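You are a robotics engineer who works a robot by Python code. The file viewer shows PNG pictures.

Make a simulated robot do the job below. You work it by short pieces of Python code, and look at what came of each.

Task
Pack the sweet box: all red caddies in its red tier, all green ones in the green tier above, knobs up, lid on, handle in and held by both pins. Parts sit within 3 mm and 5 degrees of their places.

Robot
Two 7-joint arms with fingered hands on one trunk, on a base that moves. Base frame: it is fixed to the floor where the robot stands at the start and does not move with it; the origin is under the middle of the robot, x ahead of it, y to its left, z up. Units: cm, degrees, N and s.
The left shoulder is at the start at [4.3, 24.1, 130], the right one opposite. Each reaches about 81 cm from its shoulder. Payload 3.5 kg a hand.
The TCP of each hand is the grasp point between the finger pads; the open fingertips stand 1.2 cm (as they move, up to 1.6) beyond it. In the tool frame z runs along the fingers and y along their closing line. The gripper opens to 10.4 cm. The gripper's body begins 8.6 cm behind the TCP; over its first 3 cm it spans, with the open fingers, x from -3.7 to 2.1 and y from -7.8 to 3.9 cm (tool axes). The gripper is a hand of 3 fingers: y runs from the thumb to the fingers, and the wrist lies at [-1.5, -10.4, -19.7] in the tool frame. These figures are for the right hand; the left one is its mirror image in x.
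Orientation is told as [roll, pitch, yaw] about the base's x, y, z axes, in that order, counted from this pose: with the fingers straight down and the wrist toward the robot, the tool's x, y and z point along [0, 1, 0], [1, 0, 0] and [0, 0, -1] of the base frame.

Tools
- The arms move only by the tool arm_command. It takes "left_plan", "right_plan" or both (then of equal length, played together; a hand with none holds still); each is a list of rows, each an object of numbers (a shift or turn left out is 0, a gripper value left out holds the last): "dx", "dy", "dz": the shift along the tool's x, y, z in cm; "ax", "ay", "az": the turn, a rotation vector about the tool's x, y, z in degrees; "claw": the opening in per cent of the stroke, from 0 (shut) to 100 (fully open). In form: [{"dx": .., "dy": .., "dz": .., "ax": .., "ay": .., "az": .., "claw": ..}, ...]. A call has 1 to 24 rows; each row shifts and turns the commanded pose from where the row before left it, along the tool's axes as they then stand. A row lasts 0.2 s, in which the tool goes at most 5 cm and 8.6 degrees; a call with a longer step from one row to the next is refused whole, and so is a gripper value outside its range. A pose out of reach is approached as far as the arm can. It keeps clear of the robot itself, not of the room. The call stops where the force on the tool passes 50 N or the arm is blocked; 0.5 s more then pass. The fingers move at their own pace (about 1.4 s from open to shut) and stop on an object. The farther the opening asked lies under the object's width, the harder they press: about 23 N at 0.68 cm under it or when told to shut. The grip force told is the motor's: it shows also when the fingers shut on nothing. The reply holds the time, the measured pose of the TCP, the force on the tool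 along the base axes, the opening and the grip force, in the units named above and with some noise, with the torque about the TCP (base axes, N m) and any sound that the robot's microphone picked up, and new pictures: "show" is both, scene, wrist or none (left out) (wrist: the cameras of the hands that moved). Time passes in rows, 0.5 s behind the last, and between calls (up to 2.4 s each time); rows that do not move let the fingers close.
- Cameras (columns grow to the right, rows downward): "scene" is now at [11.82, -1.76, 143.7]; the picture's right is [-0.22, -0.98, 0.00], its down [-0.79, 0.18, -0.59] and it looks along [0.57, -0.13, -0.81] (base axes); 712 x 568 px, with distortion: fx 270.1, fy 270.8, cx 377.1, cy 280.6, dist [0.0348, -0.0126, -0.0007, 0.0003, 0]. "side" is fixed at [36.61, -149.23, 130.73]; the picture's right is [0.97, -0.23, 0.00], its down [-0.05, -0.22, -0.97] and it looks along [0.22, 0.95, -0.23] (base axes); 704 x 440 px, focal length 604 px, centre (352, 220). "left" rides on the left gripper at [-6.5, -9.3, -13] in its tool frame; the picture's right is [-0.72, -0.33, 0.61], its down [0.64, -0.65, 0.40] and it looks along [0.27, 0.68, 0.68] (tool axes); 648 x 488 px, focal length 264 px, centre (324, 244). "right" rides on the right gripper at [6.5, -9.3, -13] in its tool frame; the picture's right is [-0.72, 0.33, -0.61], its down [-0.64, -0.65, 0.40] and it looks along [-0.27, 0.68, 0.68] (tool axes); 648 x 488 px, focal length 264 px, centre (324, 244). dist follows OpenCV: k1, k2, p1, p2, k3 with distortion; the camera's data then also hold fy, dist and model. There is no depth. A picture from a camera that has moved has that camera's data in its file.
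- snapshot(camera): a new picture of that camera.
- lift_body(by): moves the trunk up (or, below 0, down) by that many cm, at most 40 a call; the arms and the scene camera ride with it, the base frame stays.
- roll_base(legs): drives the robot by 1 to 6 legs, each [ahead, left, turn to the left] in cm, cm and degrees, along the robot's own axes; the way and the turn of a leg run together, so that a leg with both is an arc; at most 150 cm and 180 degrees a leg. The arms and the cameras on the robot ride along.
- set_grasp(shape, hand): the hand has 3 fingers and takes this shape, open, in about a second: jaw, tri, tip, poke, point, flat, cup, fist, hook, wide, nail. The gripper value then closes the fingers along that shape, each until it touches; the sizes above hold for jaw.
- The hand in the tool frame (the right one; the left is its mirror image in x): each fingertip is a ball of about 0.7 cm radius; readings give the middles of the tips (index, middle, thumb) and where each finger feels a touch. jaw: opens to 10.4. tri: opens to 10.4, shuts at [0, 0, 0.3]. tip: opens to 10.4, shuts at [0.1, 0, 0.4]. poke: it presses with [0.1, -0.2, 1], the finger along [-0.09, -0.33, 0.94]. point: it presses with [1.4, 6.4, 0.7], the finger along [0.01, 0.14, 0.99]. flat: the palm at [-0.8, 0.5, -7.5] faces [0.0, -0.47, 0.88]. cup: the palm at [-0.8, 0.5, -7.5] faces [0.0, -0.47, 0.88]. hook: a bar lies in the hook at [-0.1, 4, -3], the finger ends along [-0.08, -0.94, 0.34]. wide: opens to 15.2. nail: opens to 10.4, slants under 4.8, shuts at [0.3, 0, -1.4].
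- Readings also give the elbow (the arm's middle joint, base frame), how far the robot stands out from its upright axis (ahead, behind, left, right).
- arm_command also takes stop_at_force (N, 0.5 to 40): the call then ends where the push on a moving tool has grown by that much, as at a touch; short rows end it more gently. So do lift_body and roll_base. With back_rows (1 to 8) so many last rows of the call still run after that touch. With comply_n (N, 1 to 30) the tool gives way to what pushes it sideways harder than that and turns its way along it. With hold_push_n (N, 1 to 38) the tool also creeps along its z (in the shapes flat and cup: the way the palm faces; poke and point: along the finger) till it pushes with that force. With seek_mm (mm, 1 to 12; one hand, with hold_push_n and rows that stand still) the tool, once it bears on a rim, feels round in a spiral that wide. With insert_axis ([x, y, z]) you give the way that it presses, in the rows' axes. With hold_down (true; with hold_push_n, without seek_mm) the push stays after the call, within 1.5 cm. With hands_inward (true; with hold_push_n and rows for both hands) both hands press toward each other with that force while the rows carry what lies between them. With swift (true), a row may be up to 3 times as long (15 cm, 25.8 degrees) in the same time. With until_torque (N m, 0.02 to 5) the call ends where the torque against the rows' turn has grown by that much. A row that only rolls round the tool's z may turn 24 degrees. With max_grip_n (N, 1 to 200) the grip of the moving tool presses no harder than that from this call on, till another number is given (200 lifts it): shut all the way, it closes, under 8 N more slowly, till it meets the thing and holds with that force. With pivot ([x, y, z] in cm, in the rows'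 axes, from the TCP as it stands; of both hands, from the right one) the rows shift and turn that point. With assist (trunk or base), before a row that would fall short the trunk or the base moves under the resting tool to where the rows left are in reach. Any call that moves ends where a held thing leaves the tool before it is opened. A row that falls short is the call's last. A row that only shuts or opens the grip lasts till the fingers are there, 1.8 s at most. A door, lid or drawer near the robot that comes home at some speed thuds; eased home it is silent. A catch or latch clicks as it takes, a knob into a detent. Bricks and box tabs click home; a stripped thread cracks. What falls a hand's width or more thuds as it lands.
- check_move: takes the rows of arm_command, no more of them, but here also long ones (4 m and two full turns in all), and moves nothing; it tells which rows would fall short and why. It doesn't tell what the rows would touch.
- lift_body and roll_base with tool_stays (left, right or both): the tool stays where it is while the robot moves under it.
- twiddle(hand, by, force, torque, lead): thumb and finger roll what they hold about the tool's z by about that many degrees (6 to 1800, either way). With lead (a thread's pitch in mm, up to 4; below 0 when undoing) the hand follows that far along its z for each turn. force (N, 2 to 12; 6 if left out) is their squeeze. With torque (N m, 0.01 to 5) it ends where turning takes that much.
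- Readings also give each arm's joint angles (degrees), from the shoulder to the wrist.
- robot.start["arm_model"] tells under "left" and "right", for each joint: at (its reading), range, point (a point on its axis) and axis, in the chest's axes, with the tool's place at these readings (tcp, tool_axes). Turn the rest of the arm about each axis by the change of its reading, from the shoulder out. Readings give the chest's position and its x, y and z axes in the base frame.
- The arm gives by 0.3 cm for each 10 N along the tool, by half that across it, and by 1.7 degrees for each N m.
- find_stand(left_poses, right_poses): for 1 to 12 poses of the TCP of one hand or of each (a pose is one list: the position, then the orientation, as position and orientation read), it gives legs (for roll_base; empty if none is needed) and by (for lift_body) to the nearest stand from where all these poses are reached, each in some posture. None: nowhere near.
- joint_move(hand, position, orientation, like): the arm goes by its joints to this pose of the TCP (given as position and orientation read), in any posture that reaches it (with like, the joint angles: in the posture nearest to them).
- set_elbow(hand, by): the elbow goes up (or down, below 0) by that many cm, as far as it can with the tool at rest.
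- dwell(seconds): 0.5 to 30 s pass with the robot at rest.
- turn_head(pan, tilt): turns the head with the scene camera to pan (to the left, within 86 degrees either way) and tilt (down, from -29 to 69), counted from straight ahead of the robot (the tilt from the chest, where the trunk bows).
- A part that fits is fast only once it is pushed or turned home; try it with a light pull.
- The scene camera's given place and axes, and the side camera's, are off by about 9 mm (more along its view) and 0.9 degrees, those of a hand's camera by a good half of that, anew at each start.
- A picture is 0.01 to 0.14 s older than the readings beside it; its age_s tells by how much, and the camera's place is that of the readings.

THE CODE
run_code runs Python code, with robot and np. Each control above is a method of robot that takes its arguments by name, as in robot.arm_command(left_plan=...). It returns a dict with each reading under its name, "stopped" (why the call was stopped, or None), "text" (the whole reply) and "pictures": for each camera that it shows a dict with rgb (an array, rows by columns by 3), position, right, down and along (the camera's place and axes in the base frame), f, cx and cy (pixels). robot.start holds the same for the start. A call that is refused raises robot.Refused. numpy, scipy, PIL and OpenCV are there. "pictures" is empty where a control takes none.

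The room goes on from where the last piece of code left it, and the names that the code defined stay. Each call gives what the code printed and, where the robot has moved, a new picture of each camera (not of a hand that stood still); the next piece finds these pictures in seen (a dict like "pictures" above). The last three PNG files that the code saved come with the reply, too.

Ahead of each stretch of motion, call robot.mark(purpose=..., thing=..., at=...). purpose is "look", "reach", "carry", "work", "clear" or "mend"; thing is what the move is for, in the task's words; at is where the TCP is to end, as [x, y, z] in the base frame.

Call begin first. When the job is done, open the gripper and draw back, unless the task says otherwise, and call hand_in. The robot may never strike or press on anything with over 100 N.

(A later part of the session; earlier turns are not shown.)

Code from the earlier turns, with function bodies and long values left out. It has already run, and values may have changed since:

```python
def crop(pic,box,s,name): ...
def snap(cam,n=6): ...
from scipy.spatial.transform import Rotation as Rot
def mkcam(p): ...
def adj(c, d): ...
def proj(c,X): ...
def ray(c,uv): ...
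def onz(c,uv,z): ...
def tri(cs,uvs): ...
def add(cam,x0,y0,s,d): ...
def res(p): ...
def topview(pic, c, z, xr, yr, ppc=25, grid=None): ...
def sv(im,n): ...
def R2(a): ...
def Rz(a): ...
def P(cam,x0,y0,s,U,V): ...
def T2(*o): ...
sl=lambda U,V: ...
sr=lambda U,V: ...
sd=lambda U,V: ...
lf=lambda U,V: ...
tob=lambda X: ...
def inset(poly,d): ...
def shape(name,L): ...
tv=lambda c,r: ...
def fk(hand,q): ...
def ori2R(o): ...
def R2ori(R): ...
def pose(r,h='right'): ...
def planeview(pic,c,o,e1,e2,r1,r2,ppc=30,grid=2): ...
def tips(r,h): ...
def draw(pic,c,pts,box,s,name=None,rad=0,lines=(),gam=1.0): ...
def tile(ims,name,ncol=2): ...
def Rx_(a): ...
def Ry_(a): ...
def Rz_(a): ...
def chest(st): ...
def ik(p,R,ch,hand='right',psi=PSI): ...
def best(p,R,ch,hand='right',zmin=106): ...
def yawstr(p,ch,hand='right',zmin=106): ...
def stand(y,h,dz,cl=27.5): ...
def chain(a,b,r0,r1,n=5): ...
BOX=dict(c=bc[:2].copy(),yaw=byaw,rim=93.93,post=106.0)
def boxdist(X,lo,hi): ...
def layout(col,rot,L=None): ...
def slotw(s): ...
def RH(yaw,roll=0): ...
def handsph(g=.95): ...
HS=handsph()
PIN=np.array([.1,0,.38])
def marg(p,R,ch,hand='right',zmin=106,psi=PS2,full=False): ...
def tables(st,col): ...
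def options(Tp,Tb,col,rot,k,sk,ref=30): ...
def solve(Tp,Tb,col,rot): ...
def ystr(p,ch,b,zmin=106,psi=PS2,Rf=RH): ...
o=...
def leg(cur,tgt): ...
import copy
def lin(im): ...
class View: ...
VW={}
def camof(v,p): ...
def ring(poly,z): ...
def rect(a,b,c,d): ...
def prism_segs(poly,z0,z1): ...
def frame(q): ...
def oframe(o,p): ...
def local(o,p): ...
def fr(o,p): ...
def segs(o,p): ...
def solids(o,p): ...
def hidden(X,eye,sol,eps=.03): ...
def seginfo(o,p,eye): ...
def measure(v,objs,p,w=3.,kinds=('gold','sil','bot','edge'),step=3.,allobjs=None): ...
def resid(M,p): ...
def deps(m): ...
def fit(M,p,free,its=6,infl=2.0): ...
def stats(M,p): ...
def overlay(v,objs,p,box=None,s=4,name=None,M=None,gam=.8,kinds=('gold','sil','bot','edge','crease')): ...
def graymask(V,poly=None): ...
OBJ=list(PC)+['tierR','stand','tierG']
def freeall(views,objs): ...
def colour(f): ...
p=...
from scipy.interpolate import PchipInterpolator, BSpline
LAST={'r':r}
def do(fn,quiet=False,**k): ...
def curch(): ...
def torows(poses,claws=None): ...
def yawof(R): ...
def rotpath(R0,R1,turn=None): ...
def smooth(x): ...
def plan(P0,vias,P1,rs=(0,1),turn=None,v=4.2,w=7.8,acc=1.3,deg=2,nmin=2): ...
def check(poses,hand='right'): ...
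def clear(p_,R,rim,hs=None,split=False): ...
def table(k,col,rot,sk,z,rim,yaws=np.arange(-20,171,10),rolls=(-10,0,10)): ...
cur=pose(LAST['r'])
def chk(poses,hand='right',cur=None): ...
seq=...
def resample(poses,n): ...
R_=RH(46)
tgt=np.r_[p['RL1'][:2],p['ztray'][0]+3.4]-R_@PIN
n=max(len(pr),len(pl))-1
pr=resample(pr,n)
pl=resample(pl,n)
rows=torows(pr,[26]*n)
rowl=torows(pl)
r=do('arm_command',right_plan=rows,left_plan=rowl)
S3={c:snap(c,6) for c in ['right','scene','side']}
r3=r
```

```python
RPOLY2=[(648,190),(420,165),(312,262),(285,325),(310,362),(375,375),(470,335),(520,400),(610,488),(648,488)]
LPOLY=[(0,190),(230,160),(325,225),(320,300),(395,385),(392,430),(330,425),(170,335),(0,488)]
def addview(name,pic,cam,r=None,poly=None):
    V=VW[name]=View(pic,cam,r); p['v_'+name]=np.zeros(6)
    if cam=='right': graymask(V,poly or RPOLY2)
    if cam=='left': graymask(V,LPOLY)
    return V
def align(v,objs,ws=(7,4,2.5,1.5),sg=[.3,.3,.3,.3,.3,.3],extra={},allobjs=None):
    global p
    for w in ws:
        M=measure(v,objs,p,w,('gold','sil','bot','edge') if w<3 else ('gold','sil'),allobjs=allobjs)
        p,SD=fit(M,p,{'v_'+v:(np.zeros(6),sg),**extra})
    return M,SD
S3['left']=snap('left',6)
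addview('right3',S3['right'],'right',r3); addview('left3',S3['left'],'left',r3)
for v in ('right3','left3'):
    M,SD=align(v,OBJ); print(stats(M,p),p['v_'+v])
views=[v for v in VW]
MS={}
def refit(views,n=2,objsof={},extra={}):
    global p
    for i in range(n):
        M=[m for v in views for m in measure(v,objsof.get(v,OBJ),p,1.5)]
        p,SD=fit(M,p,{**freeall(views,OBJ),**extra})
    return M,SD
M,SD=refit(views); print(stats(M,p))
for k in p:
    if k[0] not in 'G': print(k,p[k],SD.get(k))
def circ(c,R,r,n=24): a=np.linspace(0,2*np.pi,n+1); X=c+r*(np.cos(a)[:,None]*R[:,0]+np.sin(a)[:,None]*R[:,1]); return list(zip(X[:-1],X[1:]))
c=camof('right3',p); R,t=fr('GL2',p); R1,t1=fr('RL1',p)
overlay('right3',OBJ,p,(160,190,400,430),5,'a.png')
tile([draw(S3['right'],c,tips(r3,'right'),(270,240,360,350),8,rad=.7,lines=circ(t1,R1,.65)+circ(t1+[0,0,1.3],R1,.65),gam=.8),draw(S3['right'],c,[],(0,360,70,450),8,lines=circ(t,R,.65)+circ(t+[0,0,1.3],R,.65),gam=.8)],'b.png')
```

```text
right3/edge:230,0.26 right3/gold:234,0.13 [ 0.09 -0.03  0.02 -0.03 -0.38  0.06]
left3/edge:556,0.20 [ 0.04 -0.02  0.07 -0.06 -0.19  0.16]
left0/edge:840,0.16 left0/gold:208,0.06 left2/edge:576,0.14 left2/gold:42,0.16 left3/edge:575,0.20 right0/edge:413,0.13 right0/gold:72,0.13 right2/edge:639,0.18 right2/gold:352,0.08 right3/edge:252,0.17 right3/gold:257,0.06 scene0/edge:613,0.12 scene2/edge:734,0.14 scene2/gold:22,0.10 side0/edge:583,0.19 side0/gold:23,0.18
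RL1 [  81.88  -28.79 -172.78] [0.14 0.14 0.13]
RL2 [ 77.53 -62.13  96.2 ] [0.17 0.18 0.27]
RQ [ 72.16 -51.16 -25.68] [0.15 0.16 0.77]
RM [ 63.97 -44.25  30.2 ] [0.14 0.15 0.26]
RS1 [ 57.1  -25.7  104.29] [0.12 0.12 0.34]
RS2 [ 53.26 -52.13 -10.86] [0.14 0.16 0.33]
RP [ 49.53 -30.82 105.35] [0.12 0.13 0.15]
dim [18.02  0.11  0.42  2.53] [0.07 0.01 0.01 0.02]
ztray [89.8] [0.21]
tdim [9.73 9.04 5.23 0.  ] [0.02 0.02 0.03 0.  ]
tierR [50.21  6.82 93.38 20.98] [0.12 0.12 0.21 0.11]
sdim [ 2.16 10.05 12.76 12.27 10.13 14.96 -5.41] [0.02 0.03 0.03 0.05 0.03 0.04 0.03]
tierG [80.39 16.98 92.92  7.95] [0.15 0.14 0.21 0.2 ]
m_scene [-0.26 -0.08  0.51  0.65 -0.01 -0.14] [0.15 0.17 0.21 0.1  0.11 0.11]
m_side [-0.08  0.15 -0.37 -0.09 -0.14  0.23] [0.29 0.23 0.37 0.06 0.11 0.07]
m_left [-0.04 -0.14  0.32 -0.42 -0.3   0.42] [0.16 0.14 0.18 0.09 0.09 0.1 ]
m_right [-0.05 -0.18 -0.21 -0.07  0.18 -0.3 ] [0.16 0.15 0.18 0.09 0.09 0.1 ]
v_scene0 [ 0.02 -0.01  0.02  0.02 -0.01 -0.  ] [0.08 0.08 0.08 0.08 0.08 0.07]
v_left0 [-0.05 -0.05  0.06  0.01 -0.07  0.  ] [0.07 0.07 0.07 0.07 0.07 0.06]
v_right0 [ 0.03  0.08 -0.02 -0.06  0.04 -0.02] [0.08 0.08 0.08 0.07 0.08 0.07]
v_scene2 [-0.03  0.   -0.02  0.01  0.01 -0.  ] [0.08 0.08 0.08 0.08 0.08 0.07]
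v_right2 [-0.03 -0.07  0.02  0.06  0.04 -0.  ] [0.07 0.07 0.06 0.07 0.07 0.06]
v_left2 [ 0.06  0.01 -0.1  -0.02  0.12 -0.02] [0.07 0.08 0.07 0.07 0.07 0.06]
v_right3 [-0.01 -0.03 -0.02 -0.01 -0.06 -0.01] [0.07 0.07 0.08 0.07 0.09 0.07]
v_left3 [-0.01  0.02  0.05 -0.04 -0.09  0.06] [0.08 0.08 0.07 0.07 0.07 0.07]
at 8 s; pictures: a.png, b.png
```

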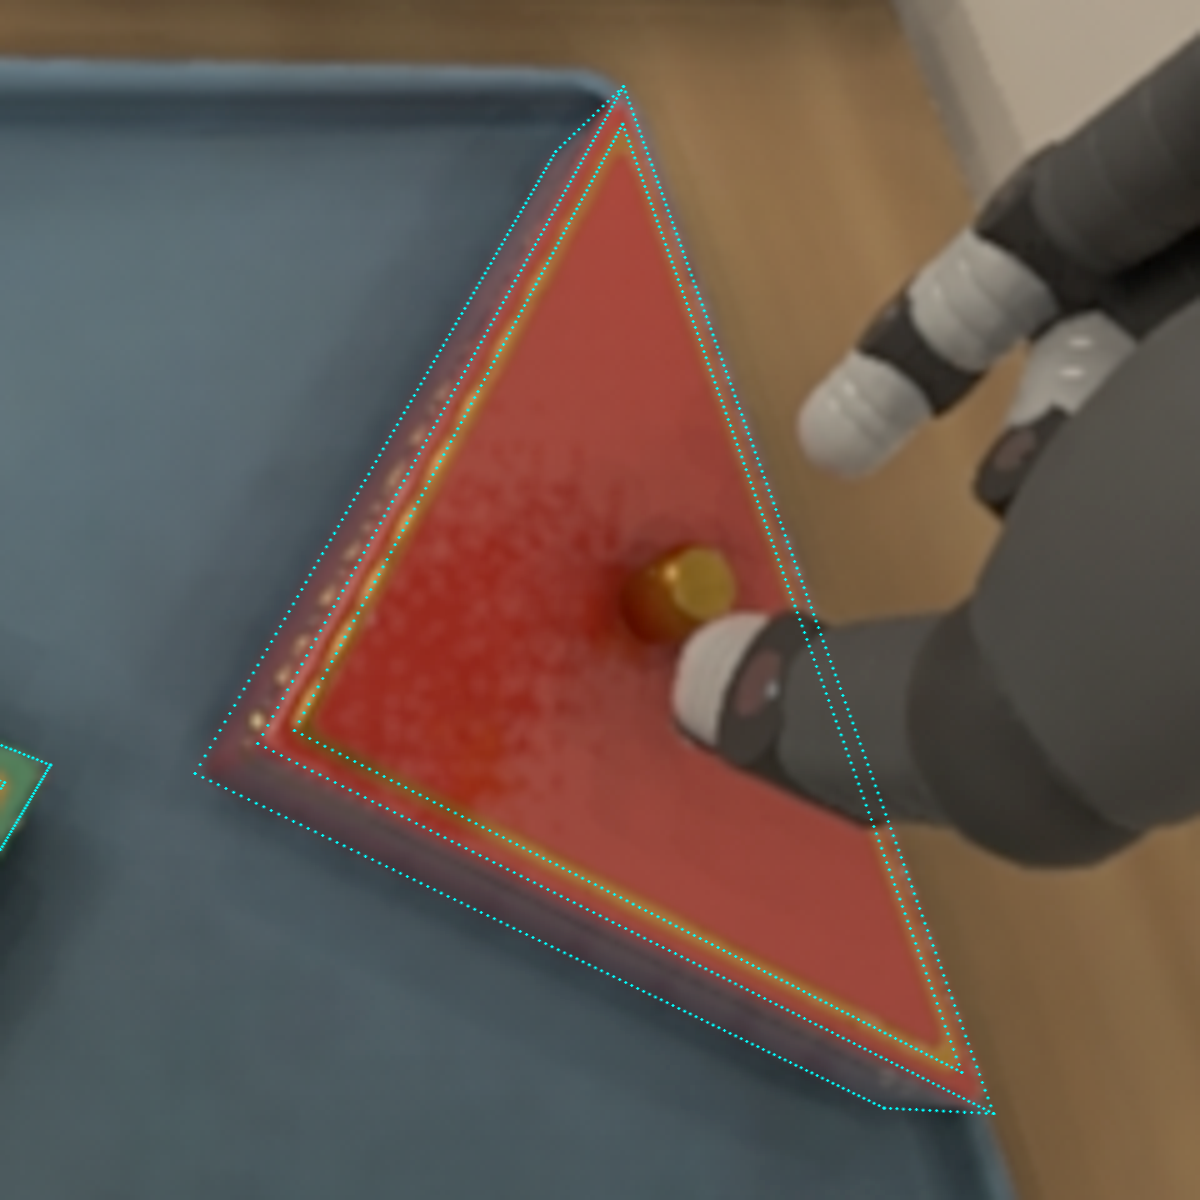

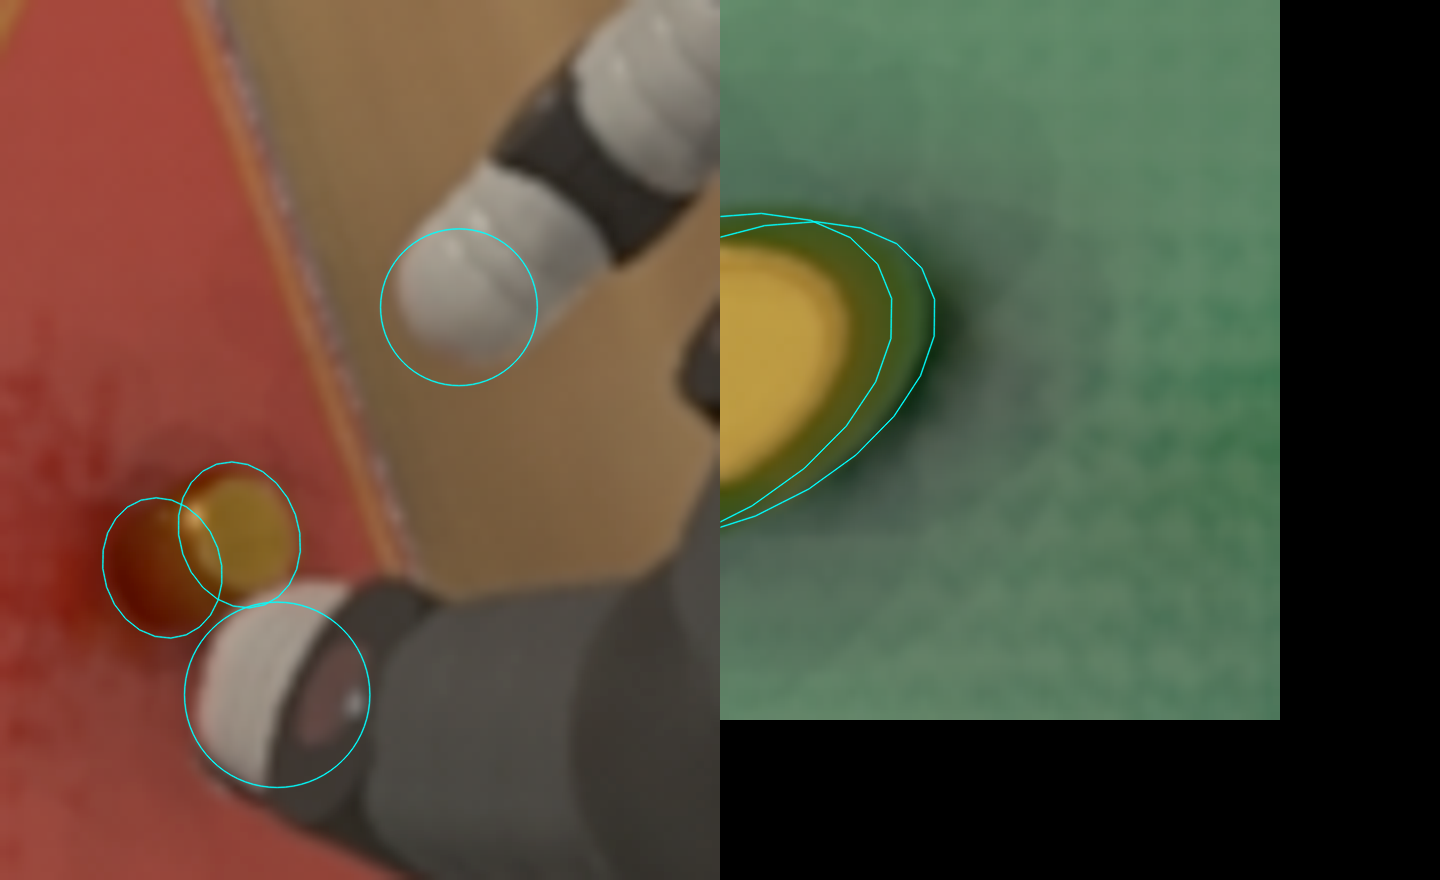

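```python
_n=mkcam(dict(position=[6.5,-9.27,-12.98],right=[-.7193,.327,-.613],down=[-.6407,-.6533,.4034],along=[-.2685,.6829,.6795],f=264.2,cx=324,cy=244))
def handof(v):
    m=adj(_n,p['m_right']); c=camof(v,p); R=c['R']@m['R'].T; return c['t']-R@m['t'],R
H3=handof('right3'); print(H3[0],R2ori(H3[1]))
PIN=np.array([.04,-.05,.36])
def ptop(k): return fr(k,p)[1]
def line(P0,P1,steps):
    # steps: fractions
    f=rotpath(P0[1],P1[1]); return [(P0[0]+(P1[0]-P0[0])*s,f(s)) for s in steps]
R_=RH(46); at=lambda h:(ptop('RL1')+[0,0,h]-R_@PIN,R_)
ps=[H3,at(2.9),at(2.3),at(1.7),at(1.3)]+[at(h) for h in np.arange(1.1,.29,-.1)]
robot.mark(purpose='reach',thing='large red caddy',at=at(.8)[0].round(1).tolist())
r=do('arm_command',right_plan=torows(ps),stop_at_force=2.0)
addview('r4',snap('right',6),'right',r); M,SD=align('r4',OBJ); print(stats(M,p),p['v_r4'])
H=handof('r4'); print(H[0],R2ori(H[1]),'top in hand',H[1].T@(ptop('RL1')-H[0]))
overlay('r4',OBJ,p,(200,180,420,420),5,'a.png');
```

```text
[ 81.79 -28.8   93.53] [ 0.15  0.18 46.16]
arm_command t 10.6 stop None | [82.08, -28.99, 90.47] [-0.2, -0.3, 46.1] F [-0.1, 0.5, -0.2] open 2.39 grip 0.2 
   q [56.1, 31.6, -30.8, 34.2, 67.5, -51.9, -42.4] elb [48.77, -42.01, 115.84] tips [[-0.05, 1.99, 0.39], [-0.93, -0.44, -4.74], [0.1, -2.12, 0.31]] chest [10.67, -17.04, 130.28]
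   > right joints allow a turn about the tool's z of: [100.0, 0.0]
r4/edge:318,0.08 r4/gold:146,0.10 [ 0.02  0.07  0.24  0.16 -0.31  0.27]
[ 82.28 -28.87  90.39] [ 0.2  -0.25 46.2 ] top in hand [ 0.35 -0.22  0.59]
at 11 s; pictures: scene, right, side, a.png
```

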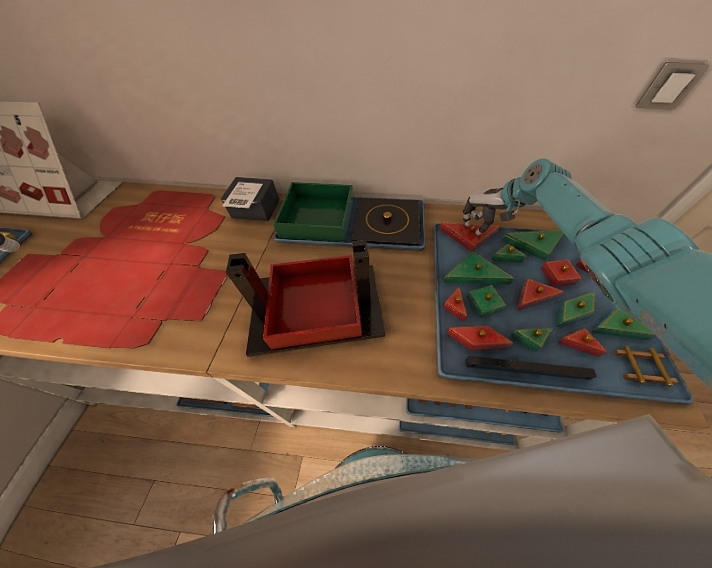

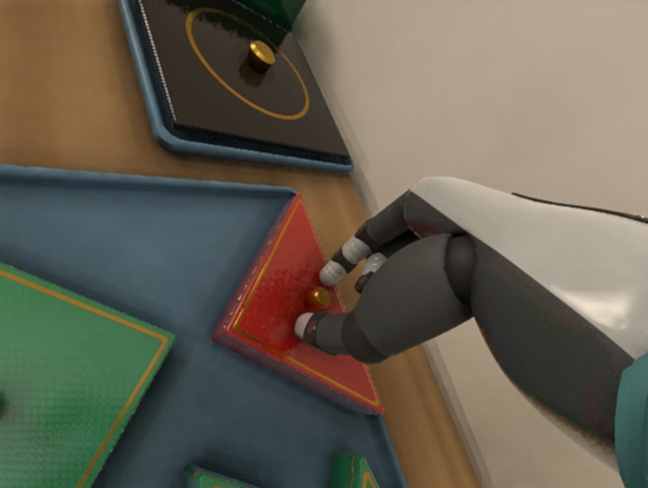

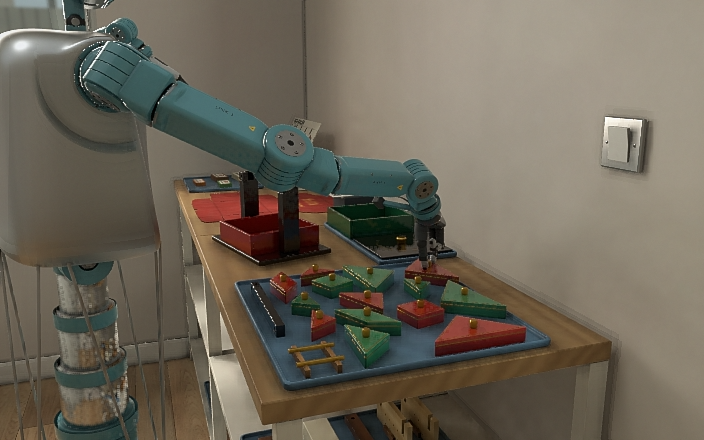

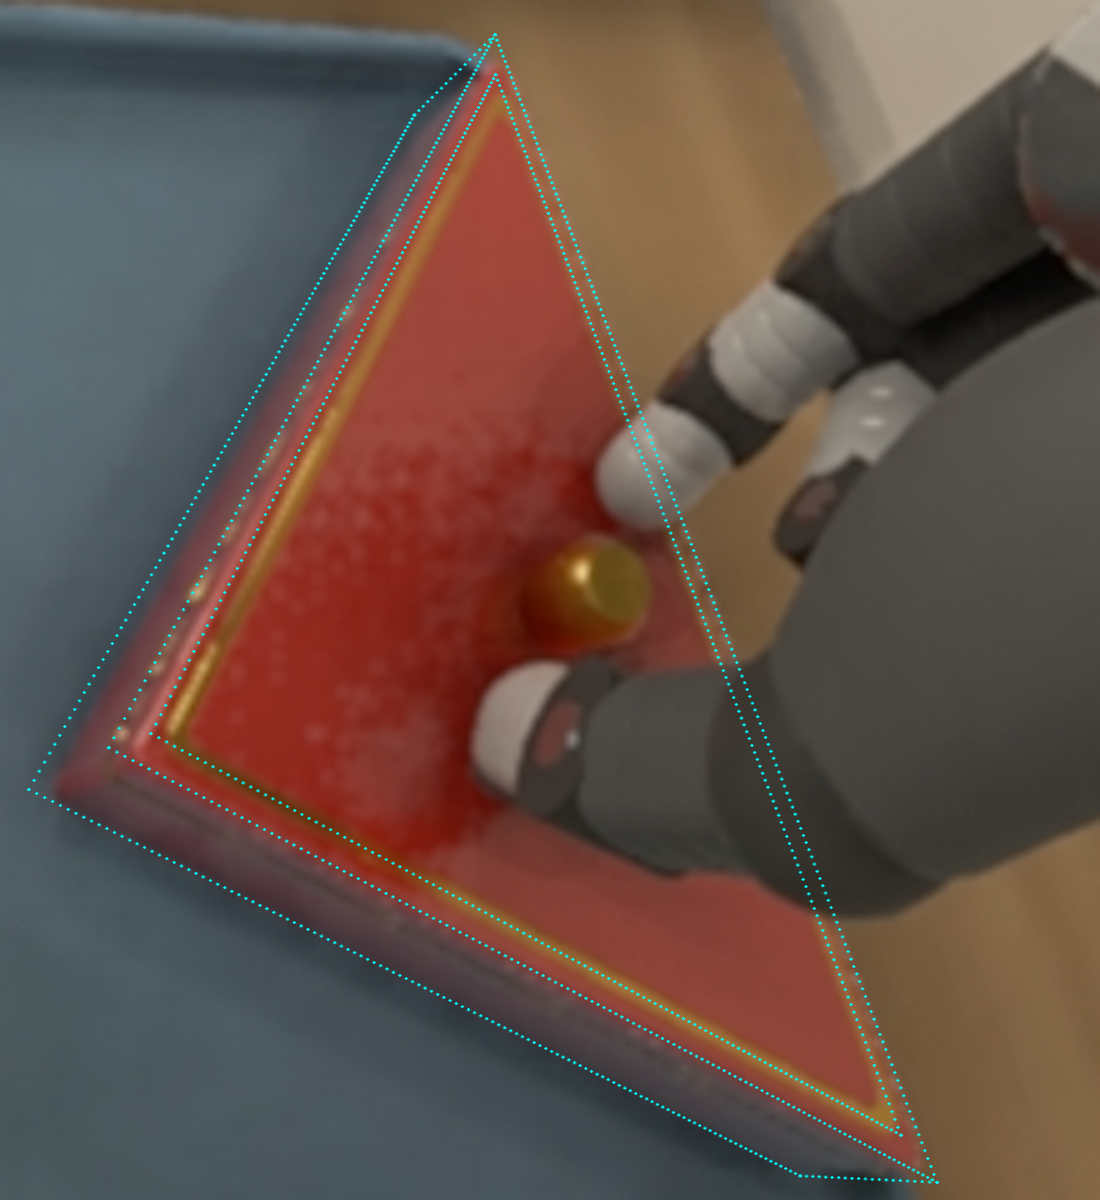

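```python
overlay('r4',OBJ,p,(0,0,420,488),2.6,'a.png')
for m,x in zip(M,resid(M,p)): print(m['o'],len(x),np.median(np.abs(x)))
pb=copy.deepcopy(p); p['v_r4']=np.zeros(6)
overlay('r4',OBJ,p,(0,0,420,488),2.6,'b.png');
```

```text
GL2 237 0.05663469274307835
RL1 177 0.13762415651477555
GL1 20 0.4978686168476689
GS1 9 0.16922935444242626
tierG 21 0.10259760811966623
at 11 s; pictures: a.png, b.png
```

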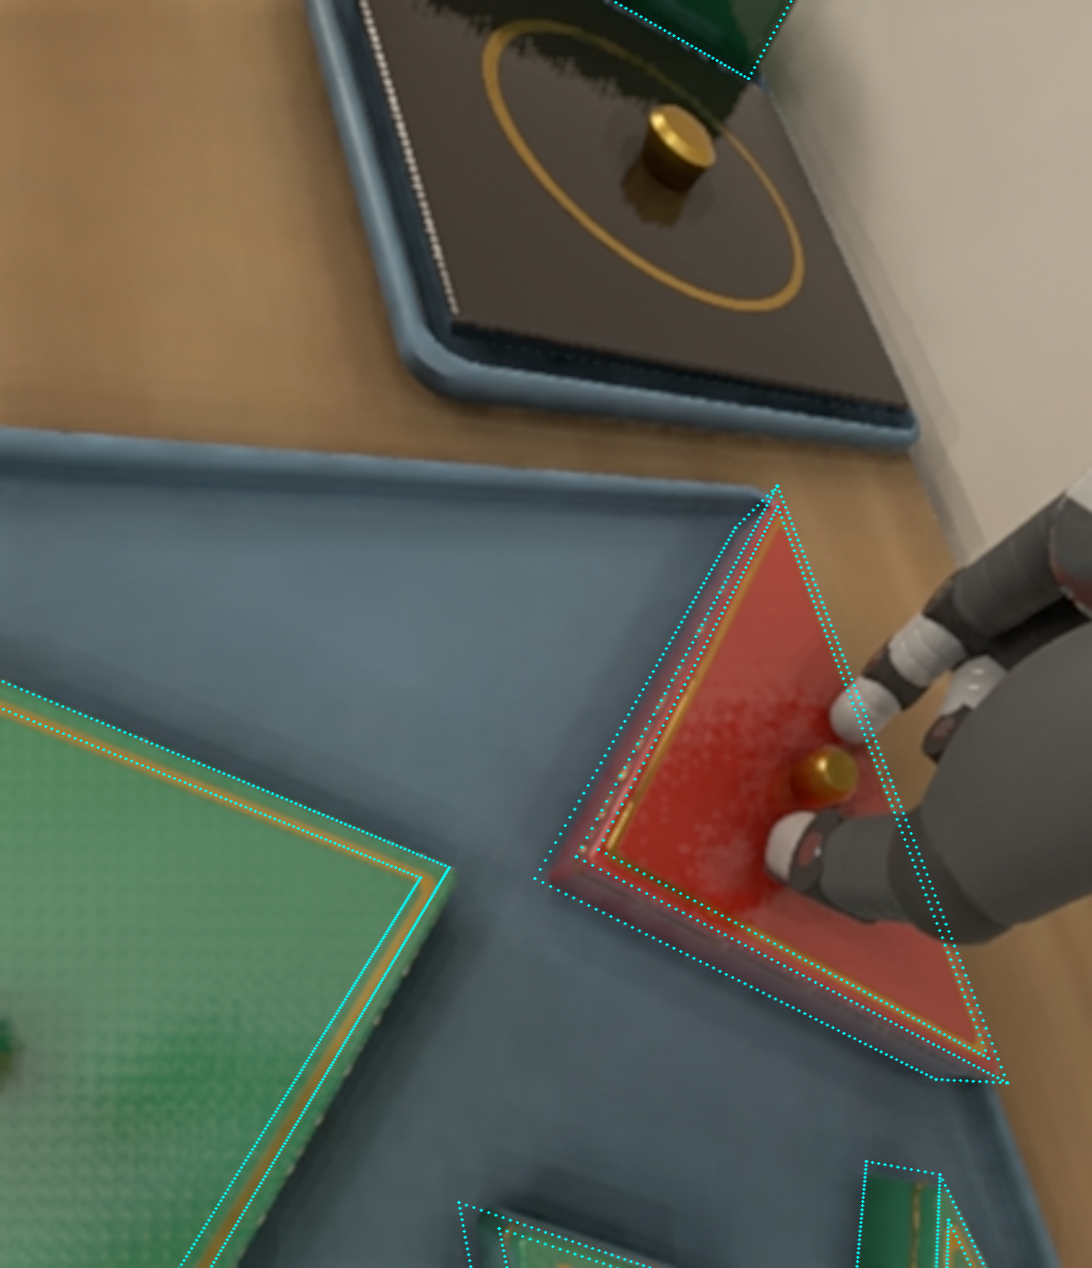

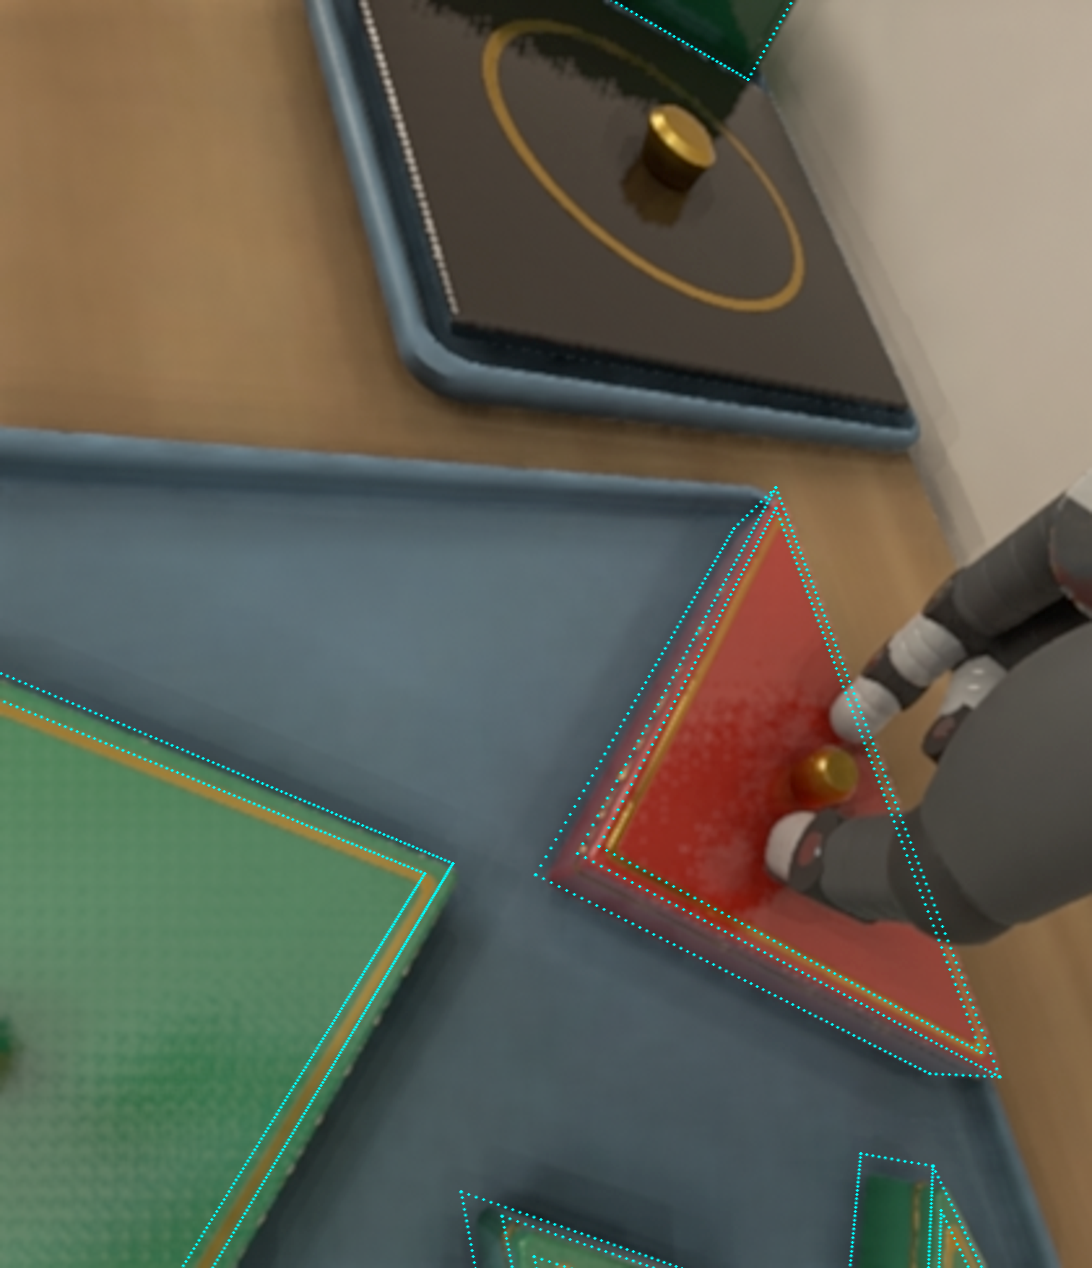

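```python
def measure(v,objs,p,w=3.,kinds=('gold','sil','bot','edge'),step=3.,allobjs=None,goldonly=False):
    V=VW[v]; c=camof(v,p); sol=[s for o in (allobjs or objs) for s in solids(o,p)]; out=[]; Hh,Ww=V.mask.shape
    tt=np.arange(-w-1.5,w+1.51,.25)
    for o in objs:
        S=segs(o,p); I=[];T=[];K=[]
        for i,(sg,k) in enumerate(zip(S,seginfo(o,p,c['t']))):
            if k not in kinds or (goldonly and o[0] in 'RG' and k!='gold'): continue
            t=np.linspace(0,1,200); X=sg[0]+(sg[1]-sg[0])*t[:,None]; fz=(X-c['t'])@c['R'][:,2]>4
            if fz.sum()<5: continue
            t=t[fz]; uv=proj(c,X[fz]); s=np.r_[0,np.cumsum(np.linalg.norm(np.diff(uv,axis=0),axis=1))]
            if s[-1]<8: continue
            m=.35/np.linalg.norm(sg[1]-sg[0])*(2 if k=='gold' else 1); t=np.interp(np.arange(3.5,min(s[-1]-3.5,5000),step),s,t); t=t[(t>m)&(t<1-m)]
            I+=[i]*len(t); T+=list(t); K+=[k]*len(t)
        if not I: continue
        I=np.array(I);T=np.array(T);K=np.array(K); X=S[I,0]+(S[I,1]-S[I,0])*T[:,None]; uv=proj(c,X)
        d=proj(c,X+(S[I,1]-S[I,0])*.01)-uv; n=np.c_[-d[:,1],d[:,0]]/np.linalg.norm(d,axis=1)[:,None]
        ok=(uv[:,0]>w+3)&(uv[:,0]<Ww-w-3)&(uv[:,1]>w+3)&(uv[:,1]<Hh-w-3)&~hidden(X,c['t'],sol)
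        if not ok.any(): continue
        I,T,K,X,uv,n=[a[ok] for a in (I,T,K,X,uv,n)]
        tg=np.c_[n[:,1],-n[:,0]]; U=uv[:,None]+tt[None,:,None]*n[:,None]
        sm=lambda U:(V.samp(U)+V.samp(U+tg[:,None])+V.samp(U-tg[:,None]))/3
        f=sm(U); mk=V.mask[U[...,1].astype(int).clip(0,Hh-1),U[...,0].astype(int).clip(0,Ww-1)].any(1)
        col=colour(f); g=np.linalg.norm(col[:,8:-4]-col[:,4:-8],axis=-1); gold=K=='gold'; px=np.full(len(I),9.)
        if gold.any():
            R,t=fr(o,p); e=S[I,1]-S[I,0]; nn=np.cross(R[:,2],e); nn/=np.linalg.norm(nn,axis=1)[:,None]+1e-9
            px=np.abs(((proj(c,X+nn*.35)-uv)*n).sum(1)); hw=np.maximum(1.5,px*.42)[:,None,None]*n[:,None]
            ch=lambda f:(f[...,1]-f[...,2]*.9) if o[0]!='G' else (f[...,0]-f[...,2]*.9)
            Uc=U[:,6:-6]; a0=(2*ch(sm(Uc))+ch(sm(Uc+hw*.35))+ch(sm(Uc-hw*.35)))/4; a1,a2=ch(sm(Uc+hw)),ch(sm(Uc-hw))
            rg=(a0-.5*(a1+a2)-(.3*np.abs(a1-a2) if w>2.6 else 0))/(f.mean((1,2))[:,None]+5); g=np.where(gold[:,None],rg,g)
        t0=tt[6:-6]; j=(g*np.exp(-.5*(t0/(w*1.1))**2)).argmax(1); j=j.clip(1,len(t0)-2); ar=np.arange(len(j))
        for _ in range(4): j=(j+np.where(g[ar,j+1]>g[ar,j],1,np.where(g[ar,j-1]>g[ar,j],-1,0))).clip(1,len(t0)-2)
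        a,b,c_=g[ar,j-1],g[ar,j],g[ar,j+1]; ok=~mk&(b>=a)&(b>=c_)&(b>np.where(gold,.03,.06))&(~gold|(px>1.7))
        off=t0[j]+.25*np.clip(.5*(a-c_)/(a-2*b+c_-1e-9),-1,1)
        sg=np.where(gold,.25,.6)*np.maximum(1,np.sqrt(22/((X-c['t'])@c['R'][:,2])))
        if ok.any(): out.append(dict(v=v,o=o,I=I[ok],T=T[ok],K=K[ok],uv=(uv+off[:,None]*n)[ok],n=n[ok],sig=sg[ok]))
    return out
def align(v,objs,ws=(9,6,4,2.5,1.5),sg=[.25,.25,.25,.25,.25,.25],extra={},allobjs=None):
    global p
    for w in ws:
        M=measure(v,objs,p,w,('gold','sil','bot','edge') if w<3 else ('gold','sil'),allobjs=allobjs,goldonly=w>2)
        p,SD=fit(M,p,{'v_'+v:(np.zeros(6),sg),**extra})
    return M,SD
for v in ('right3','r4'):
    p['v_'+v]=np.zeros(6); M,SD=align(v,OBJ); print(stats(M,p),p['v_'+v],[(m['o'],len(x),np.median(np.abs(x)).round(2)) for m,x in zip(M,resid(M,p))])
    H=handof(v); print(H[0],R2ori(H[1]),'top in hand',H[1].T@(ptop('RL1')-H[0]))
views=list(VW); M,SD=refit(views); print(stats(M,p))
for k in p:
    if k[0] not in 'GR': print(k,p[k],SD.get(k))
for v in ('right3','r4'):
    H=handof(v); print(H[0],R2ori(H[1]),'top in hand',H[1].T@(ptop('RL1')-H[0]))
overlay('r4',OBJ,p,(0,0,420,488),2.6,'a.png');
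```

```text
right3/edge:370,0.27 right3/gold:251,0.08 [ 0.04 -0.03 -0.04  0.02 -0.18  0.04] [('GL2', 209, np.float64(0.14)), ('RL1', 281, np.float64(0.11)), ('GL1', 37, np.float64(0.12)), ('GS1', 44, np.float64(0.6)), ('tierG', 50, np.float64(0.39))]
[ 81.78 -28.8   93.56] [ 0.28  0.22 46.2 ] top in hand [-0.08  0.09  3.75]
r4/edge:339,0.22 r4/gold:239,0.09 [-0.1  -0.19 -0.02 -0.11 -0.18  0.08] [('GL2', 217, np.float64(0.16)), ('RL1', 293, np.float64(0.13)), ('GL1', 21, np.float64(0.21)), ('GS1', 22, np.float64(0.48)), ('tierG', 25, np.float64(0.27))]
[ 82.05 -28.77  90.6 ] [-0.1  -0.09 46.11] top in hand [ 0.11 -0.13  0.8 ]
left0/edge:1003,0.18 left0/gold:201,0.05 left2/edge:681,0.18 left2/gold:49,0.08 left3/edge:687,0.21 r4/edge:341,0.18 r4/gold:238,0.05 right0/edge:518,0.18 right0/gold:72,0.08 right2/edge:875,0.23 right2/gold:360,0.05 right3/edge:364,0.19 right3/gold:250,0.06 scene0/edge:750,0.16 scene2/edge:877,0.17 scene2/gold:24,0.08 side0/edge:691,0.24 side0/gold:27,0.10
dim [17.93  0.1   0.41  2.54] [0.07 0.01 0.01 0.02]
ztray [89.8] [0.21]
tdim [9.73 9.05 5.25 0.  ] [0.02 0.02 0.03 0.  ]
tierR [50.31  6.82 93.38 20.98] [0.11 0.11 0.21 0.11]
sdim [ 2.16 10.05 12.76 12.26 10.14 14.96 -5.42] [0.02 0.03 0.03 0.05 0.02 0.03 0.03]
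tierG [80.43 16.97 92.95  7.91] [0.14 0.13 0.21 0.18]
m_scene [-0.25 -0.2   0.56  0.6  -0.02 -0.16] [0.15 0.17 0.21 0.1  0.11 0.11]
m_side [-0.09  0.23 -0.2  -0.06 -0.11  0.14] [0.29 0.23 0.36 0.05 0.1  0.06]
m_left [-0.06 -0.23  0.38 -0.44 -0.28  0.44] [0.16 0.13 0.18 0.09 0.09 0.09]
m_right [-0.05 -0.22 -0.15 -0.05  0.19 -0.29] [0.15 0.14 0.17 0.09 0.08 0.09]
v_scene0 [-0.   -0.02  0.02  0.01 -0.   -0.01] [0.08 0.08 0.08 0.08 0.08 0.07]
v_left0 [-0.05 -0.04  0.06  0.01 -0.09 -0.  ] [0.07 0.07 0.07 0.07 0.07 0.06]
v_right0 [ 0.04  0.09 -0.02 -0.05  0.06 -0.02] [0.07 0.08 0.07 0.07 0.07 0.06]
v_scene2 [-0.01  0.01 -0.01  0.01  0.    0.01] [0.08 0.08 0.08 0.08 0.08 0.07]
v_right2 [ 0.   -0.03  0.02  0.07  0.08  0.01] [0.06 0.06 0.06 0.06 0.07 0.06]
v_left2 [ 0.07 -0.   -0.11 -0.02  0.12 -0.01] [0.07 0.08 0.07 0.07 0.07 0.06]
v_right3 [ 0.04  0.03 -0.02  0.03 -0.06 -0.04] [0.06 0.06 0.06 0.06 0.08 0.06]
v_left3 [-0.03  0.02  0.08 -0.04 -0.07  0.06] [0.08 0.08 0.07 0.07 0.07 0.07]
v_r4 [-0.09 -0.12  0.01 -0.06 -0.07  0.02] [0.06 0.06 0.06 0.06 0.08 0.06]
[ 81.83 -28.85  93.54] [ 0.14  0.16 46.21] top in hand [-0.06  0.13  3.74]
[ 82.1  -28.83  90.59] [-0.2  -0.18 46.13] top in hand [ 0.13 -0.09  0.79]
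at 11 s; pictures: a.png
```

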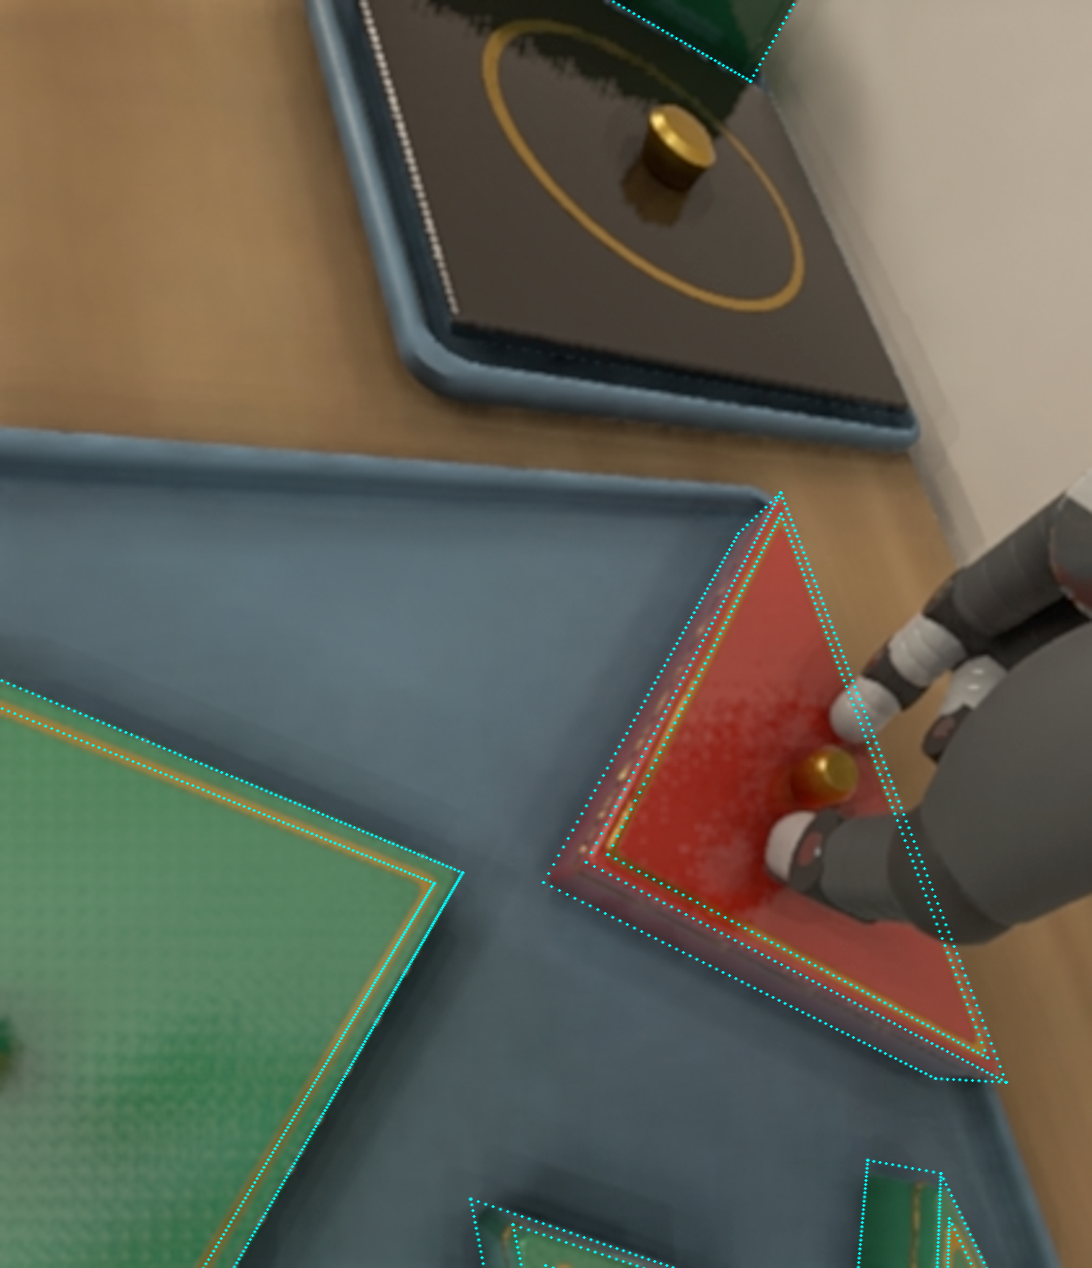

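```python
robot.mark(purpose='reach',thing='large red caddy',at=H[0].round(1).tolist())
r=do('arm_command',right_plan=[{'claw':0}],max_grip_n=10)
addview('r5',snap('right',6),'right',r)
def fitheld(v,k,others,H0=None,sgk=[.5,.5,.5,8,5,5]):
    """fit view against the others, and the piece k freely"""
    global p
    if len(p[k])!=6: R,t=fr(k,p); p[k]=np.r_[t,p[k][-1],0,0]
    mu=p[k].copy()
    return align(v,others+[k],extra={k:(mu,sgk)})
PT0=copy.deepcopy(p); VIEWS_T=list(VW)[:-1]
p['v_r5']=p['v_r4'].copy()
M,SD=fitheld('r5','RL1',[o for o in OBJ if o!='RL1']); print(stats(M,p),p['v_r5'],p['RL1'],SD['RL1'],PT0['RL1'])
H=handof('r5'); print(H[0],R2ori(H[1]),'top in hand',H[1].T@(ptop('RL1')-H[0]))
crop(VW['r5'].pic,(270,240,370,350),8,'a.png')
```

```text
arm_command t 11.7 stop None | [82.1, -28.99, 90.42] [-0.2, -0.3, 46.1] F [-0.05, 0.15, 0.15] open 0.92 grip 10.0 
   q [56.2, 31.5, -30.8, 34.0, 67.5, -51.8, -42.5] elb [48.99, -41.74, 116.23] tips [[0.21, 1.0, 0.43], [-0.89, -0.44, -4.99], [0.07, -1.3, 0.43]] chest [10.67, -17.04, 130.28]
   > right_touch: [[0.22, 0.67, 0.51], -, [-0.06, -0.64, 0.23]]
   > right joints allow a turn about the tool's z of: [100.0, 0.0]
r5/edge:343,0.23 r5/gold:236,0.05 [ 0.07 -0.09  0.06 -0.1  -0.07 -0.  ] [  81.97  -28.76   89.79 -172.73   -0.12   -0.22] [0.01 0.01 0.03 0.1  0.13 0.25] [  81.95  -28.8  -172.72]
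[ 82.12 -28.84  90.55] [-0.2  -0.22 46.12] top in hand [ 0.17 -0.05  0.75]
at 12 s; pictures: scene, right, side, a.png
```

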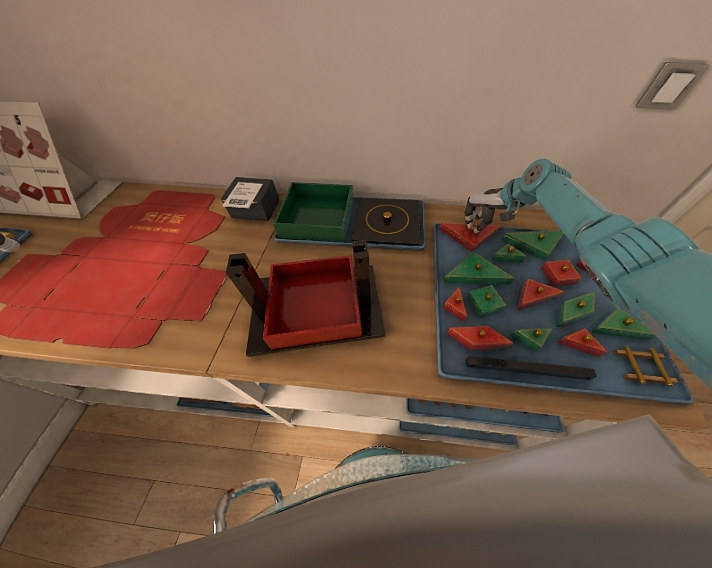

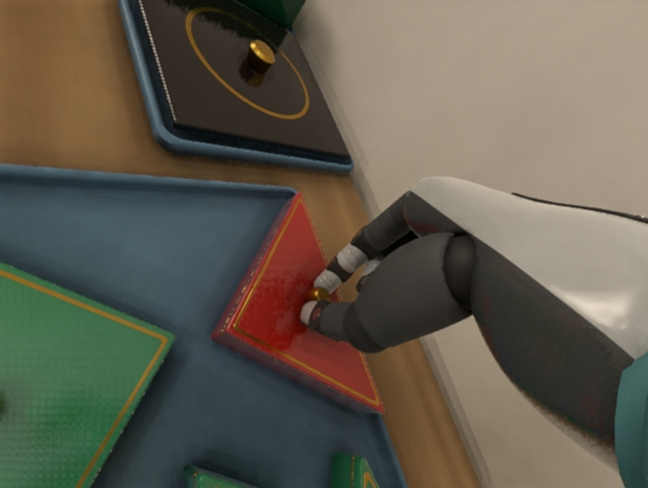

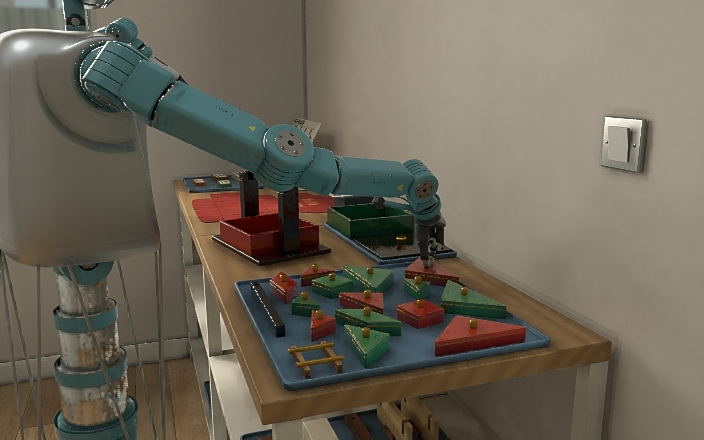

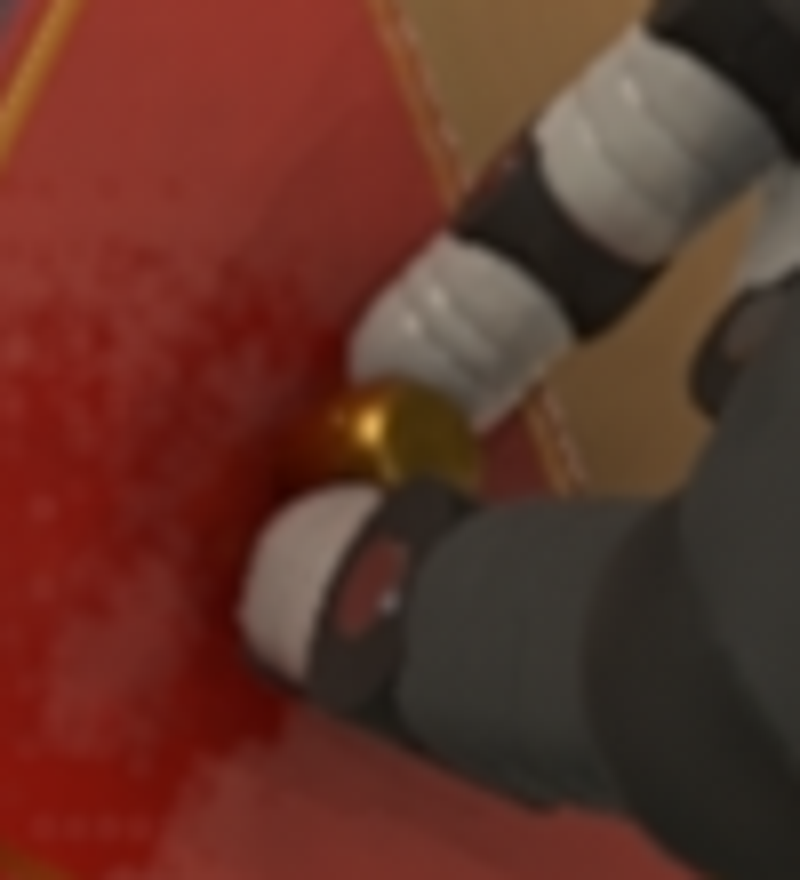

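```python
def sdist(X,sol): return np.min([(X@N.T-d).max(1) for N,d in sol],0)
def objpts(o):
    pr,_,_=local(o,p); X=[]
    for x in pr:
        for a,b in prism_segs(*x): X.append(a+(b-a)*np.linspace(0,1,max(2,int(np.linalg.norm(b-a)/.5)))[:,None])
    return np.concatenate(X)
def inhand(v,k): H=handof(v); R,t=fr(k,p); return H[1].T@(t-H[0]),H[1].T@R
def handfor(G,t,R): Rh=R@G[1].T; return t-Rh@G[0],Rh
def pathclear(poses,held=None,G=None,objs=None,skip=(),hs=None,sub=3):
    objs=[o for o in (objs or OBJ) if o!=held]; hs=HS if hs is None else hs; SO={o:solids(o,p) for o in objs}; ps=resample(poses,(len(poses)-1)*sub); a=[];b=[]
    Xp=objpts(held)@G[1].T+G[0] if held else None
    for t,R in ps:
        X=t+hs[:,:3]@R.T; a.append(min(((sdist(X,SO[o])-hs[:,3]).min(),o) for o in objs if o not in skip))
        if held: b.append(min((sdist(t+Xp@R.T,SO[o]).min(),o) for o in objs))
    f=lambda a:' '.join('%.1f'%min(x[0] for x in a[i*sub:i*sub+sub+1]) for i in range(len(poses)-1))+' min %s'%min(a)[1]
    print('  hand:',f(a))
    if held: print('  held:',f(b))
def slot(k,sk,h=0,col=None):
    """pose of the top of the caddy k, h above its seat"""
    col=k[0]; s=layout(col,ROT[col],LAY)[sk]; R,t=fr('tier'+col,p)
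    return t+R@[s[0],s[1],-SEAT+h],R@Rz(s[2])
ROT={'R':90,'G':0}; LAY=18.04; SEAT=2.1
G=inhand('r5','RL1'); H=handof('r5')
t,R=slot('RL1','Lb',SEAT+2.54+1.0); P1=handfor(G,t,R); print(P1[0],R2ori(P1[1]))
ps=plan(H,[H[0]+[0,0,11],np.array([73,6,102.5]),P1[0]+[1,.4,3]],P1,rs=(.15,.85),v=3.4,acc=.9); print(len(ps)); pathclear(ps,'RL1',G); print(check(ps))
```

```text
[56.09  8.93 97.67] [ 0.04 -0.15 59.83]
22
  hand: 2.8 3.3 4.2 4.5 6.2 8.3 9.7 10.5 11.0 7.9 7.4 7.5 7.5 7.4 7.2 6.1 4.9 4.0 3.3 3.2 3.1 min GL1
  held: 1.1 1.1 1.2 1.4 4.0 6.1 7.4 8.3 8.8 5.9 5.9 5.5 5.5 5.4 5.2 4.9 4.4 3.6 2.4 1.4 1.0 min tierR
every row is in reach
right fingertips at the last pose, as now bent (base frame): [[56.6, 10.0, 97.2], [56.8, 8.3, 102.6], [55.6, 8.0, 97.3]]
at 12 s; pictures: scene, side
```

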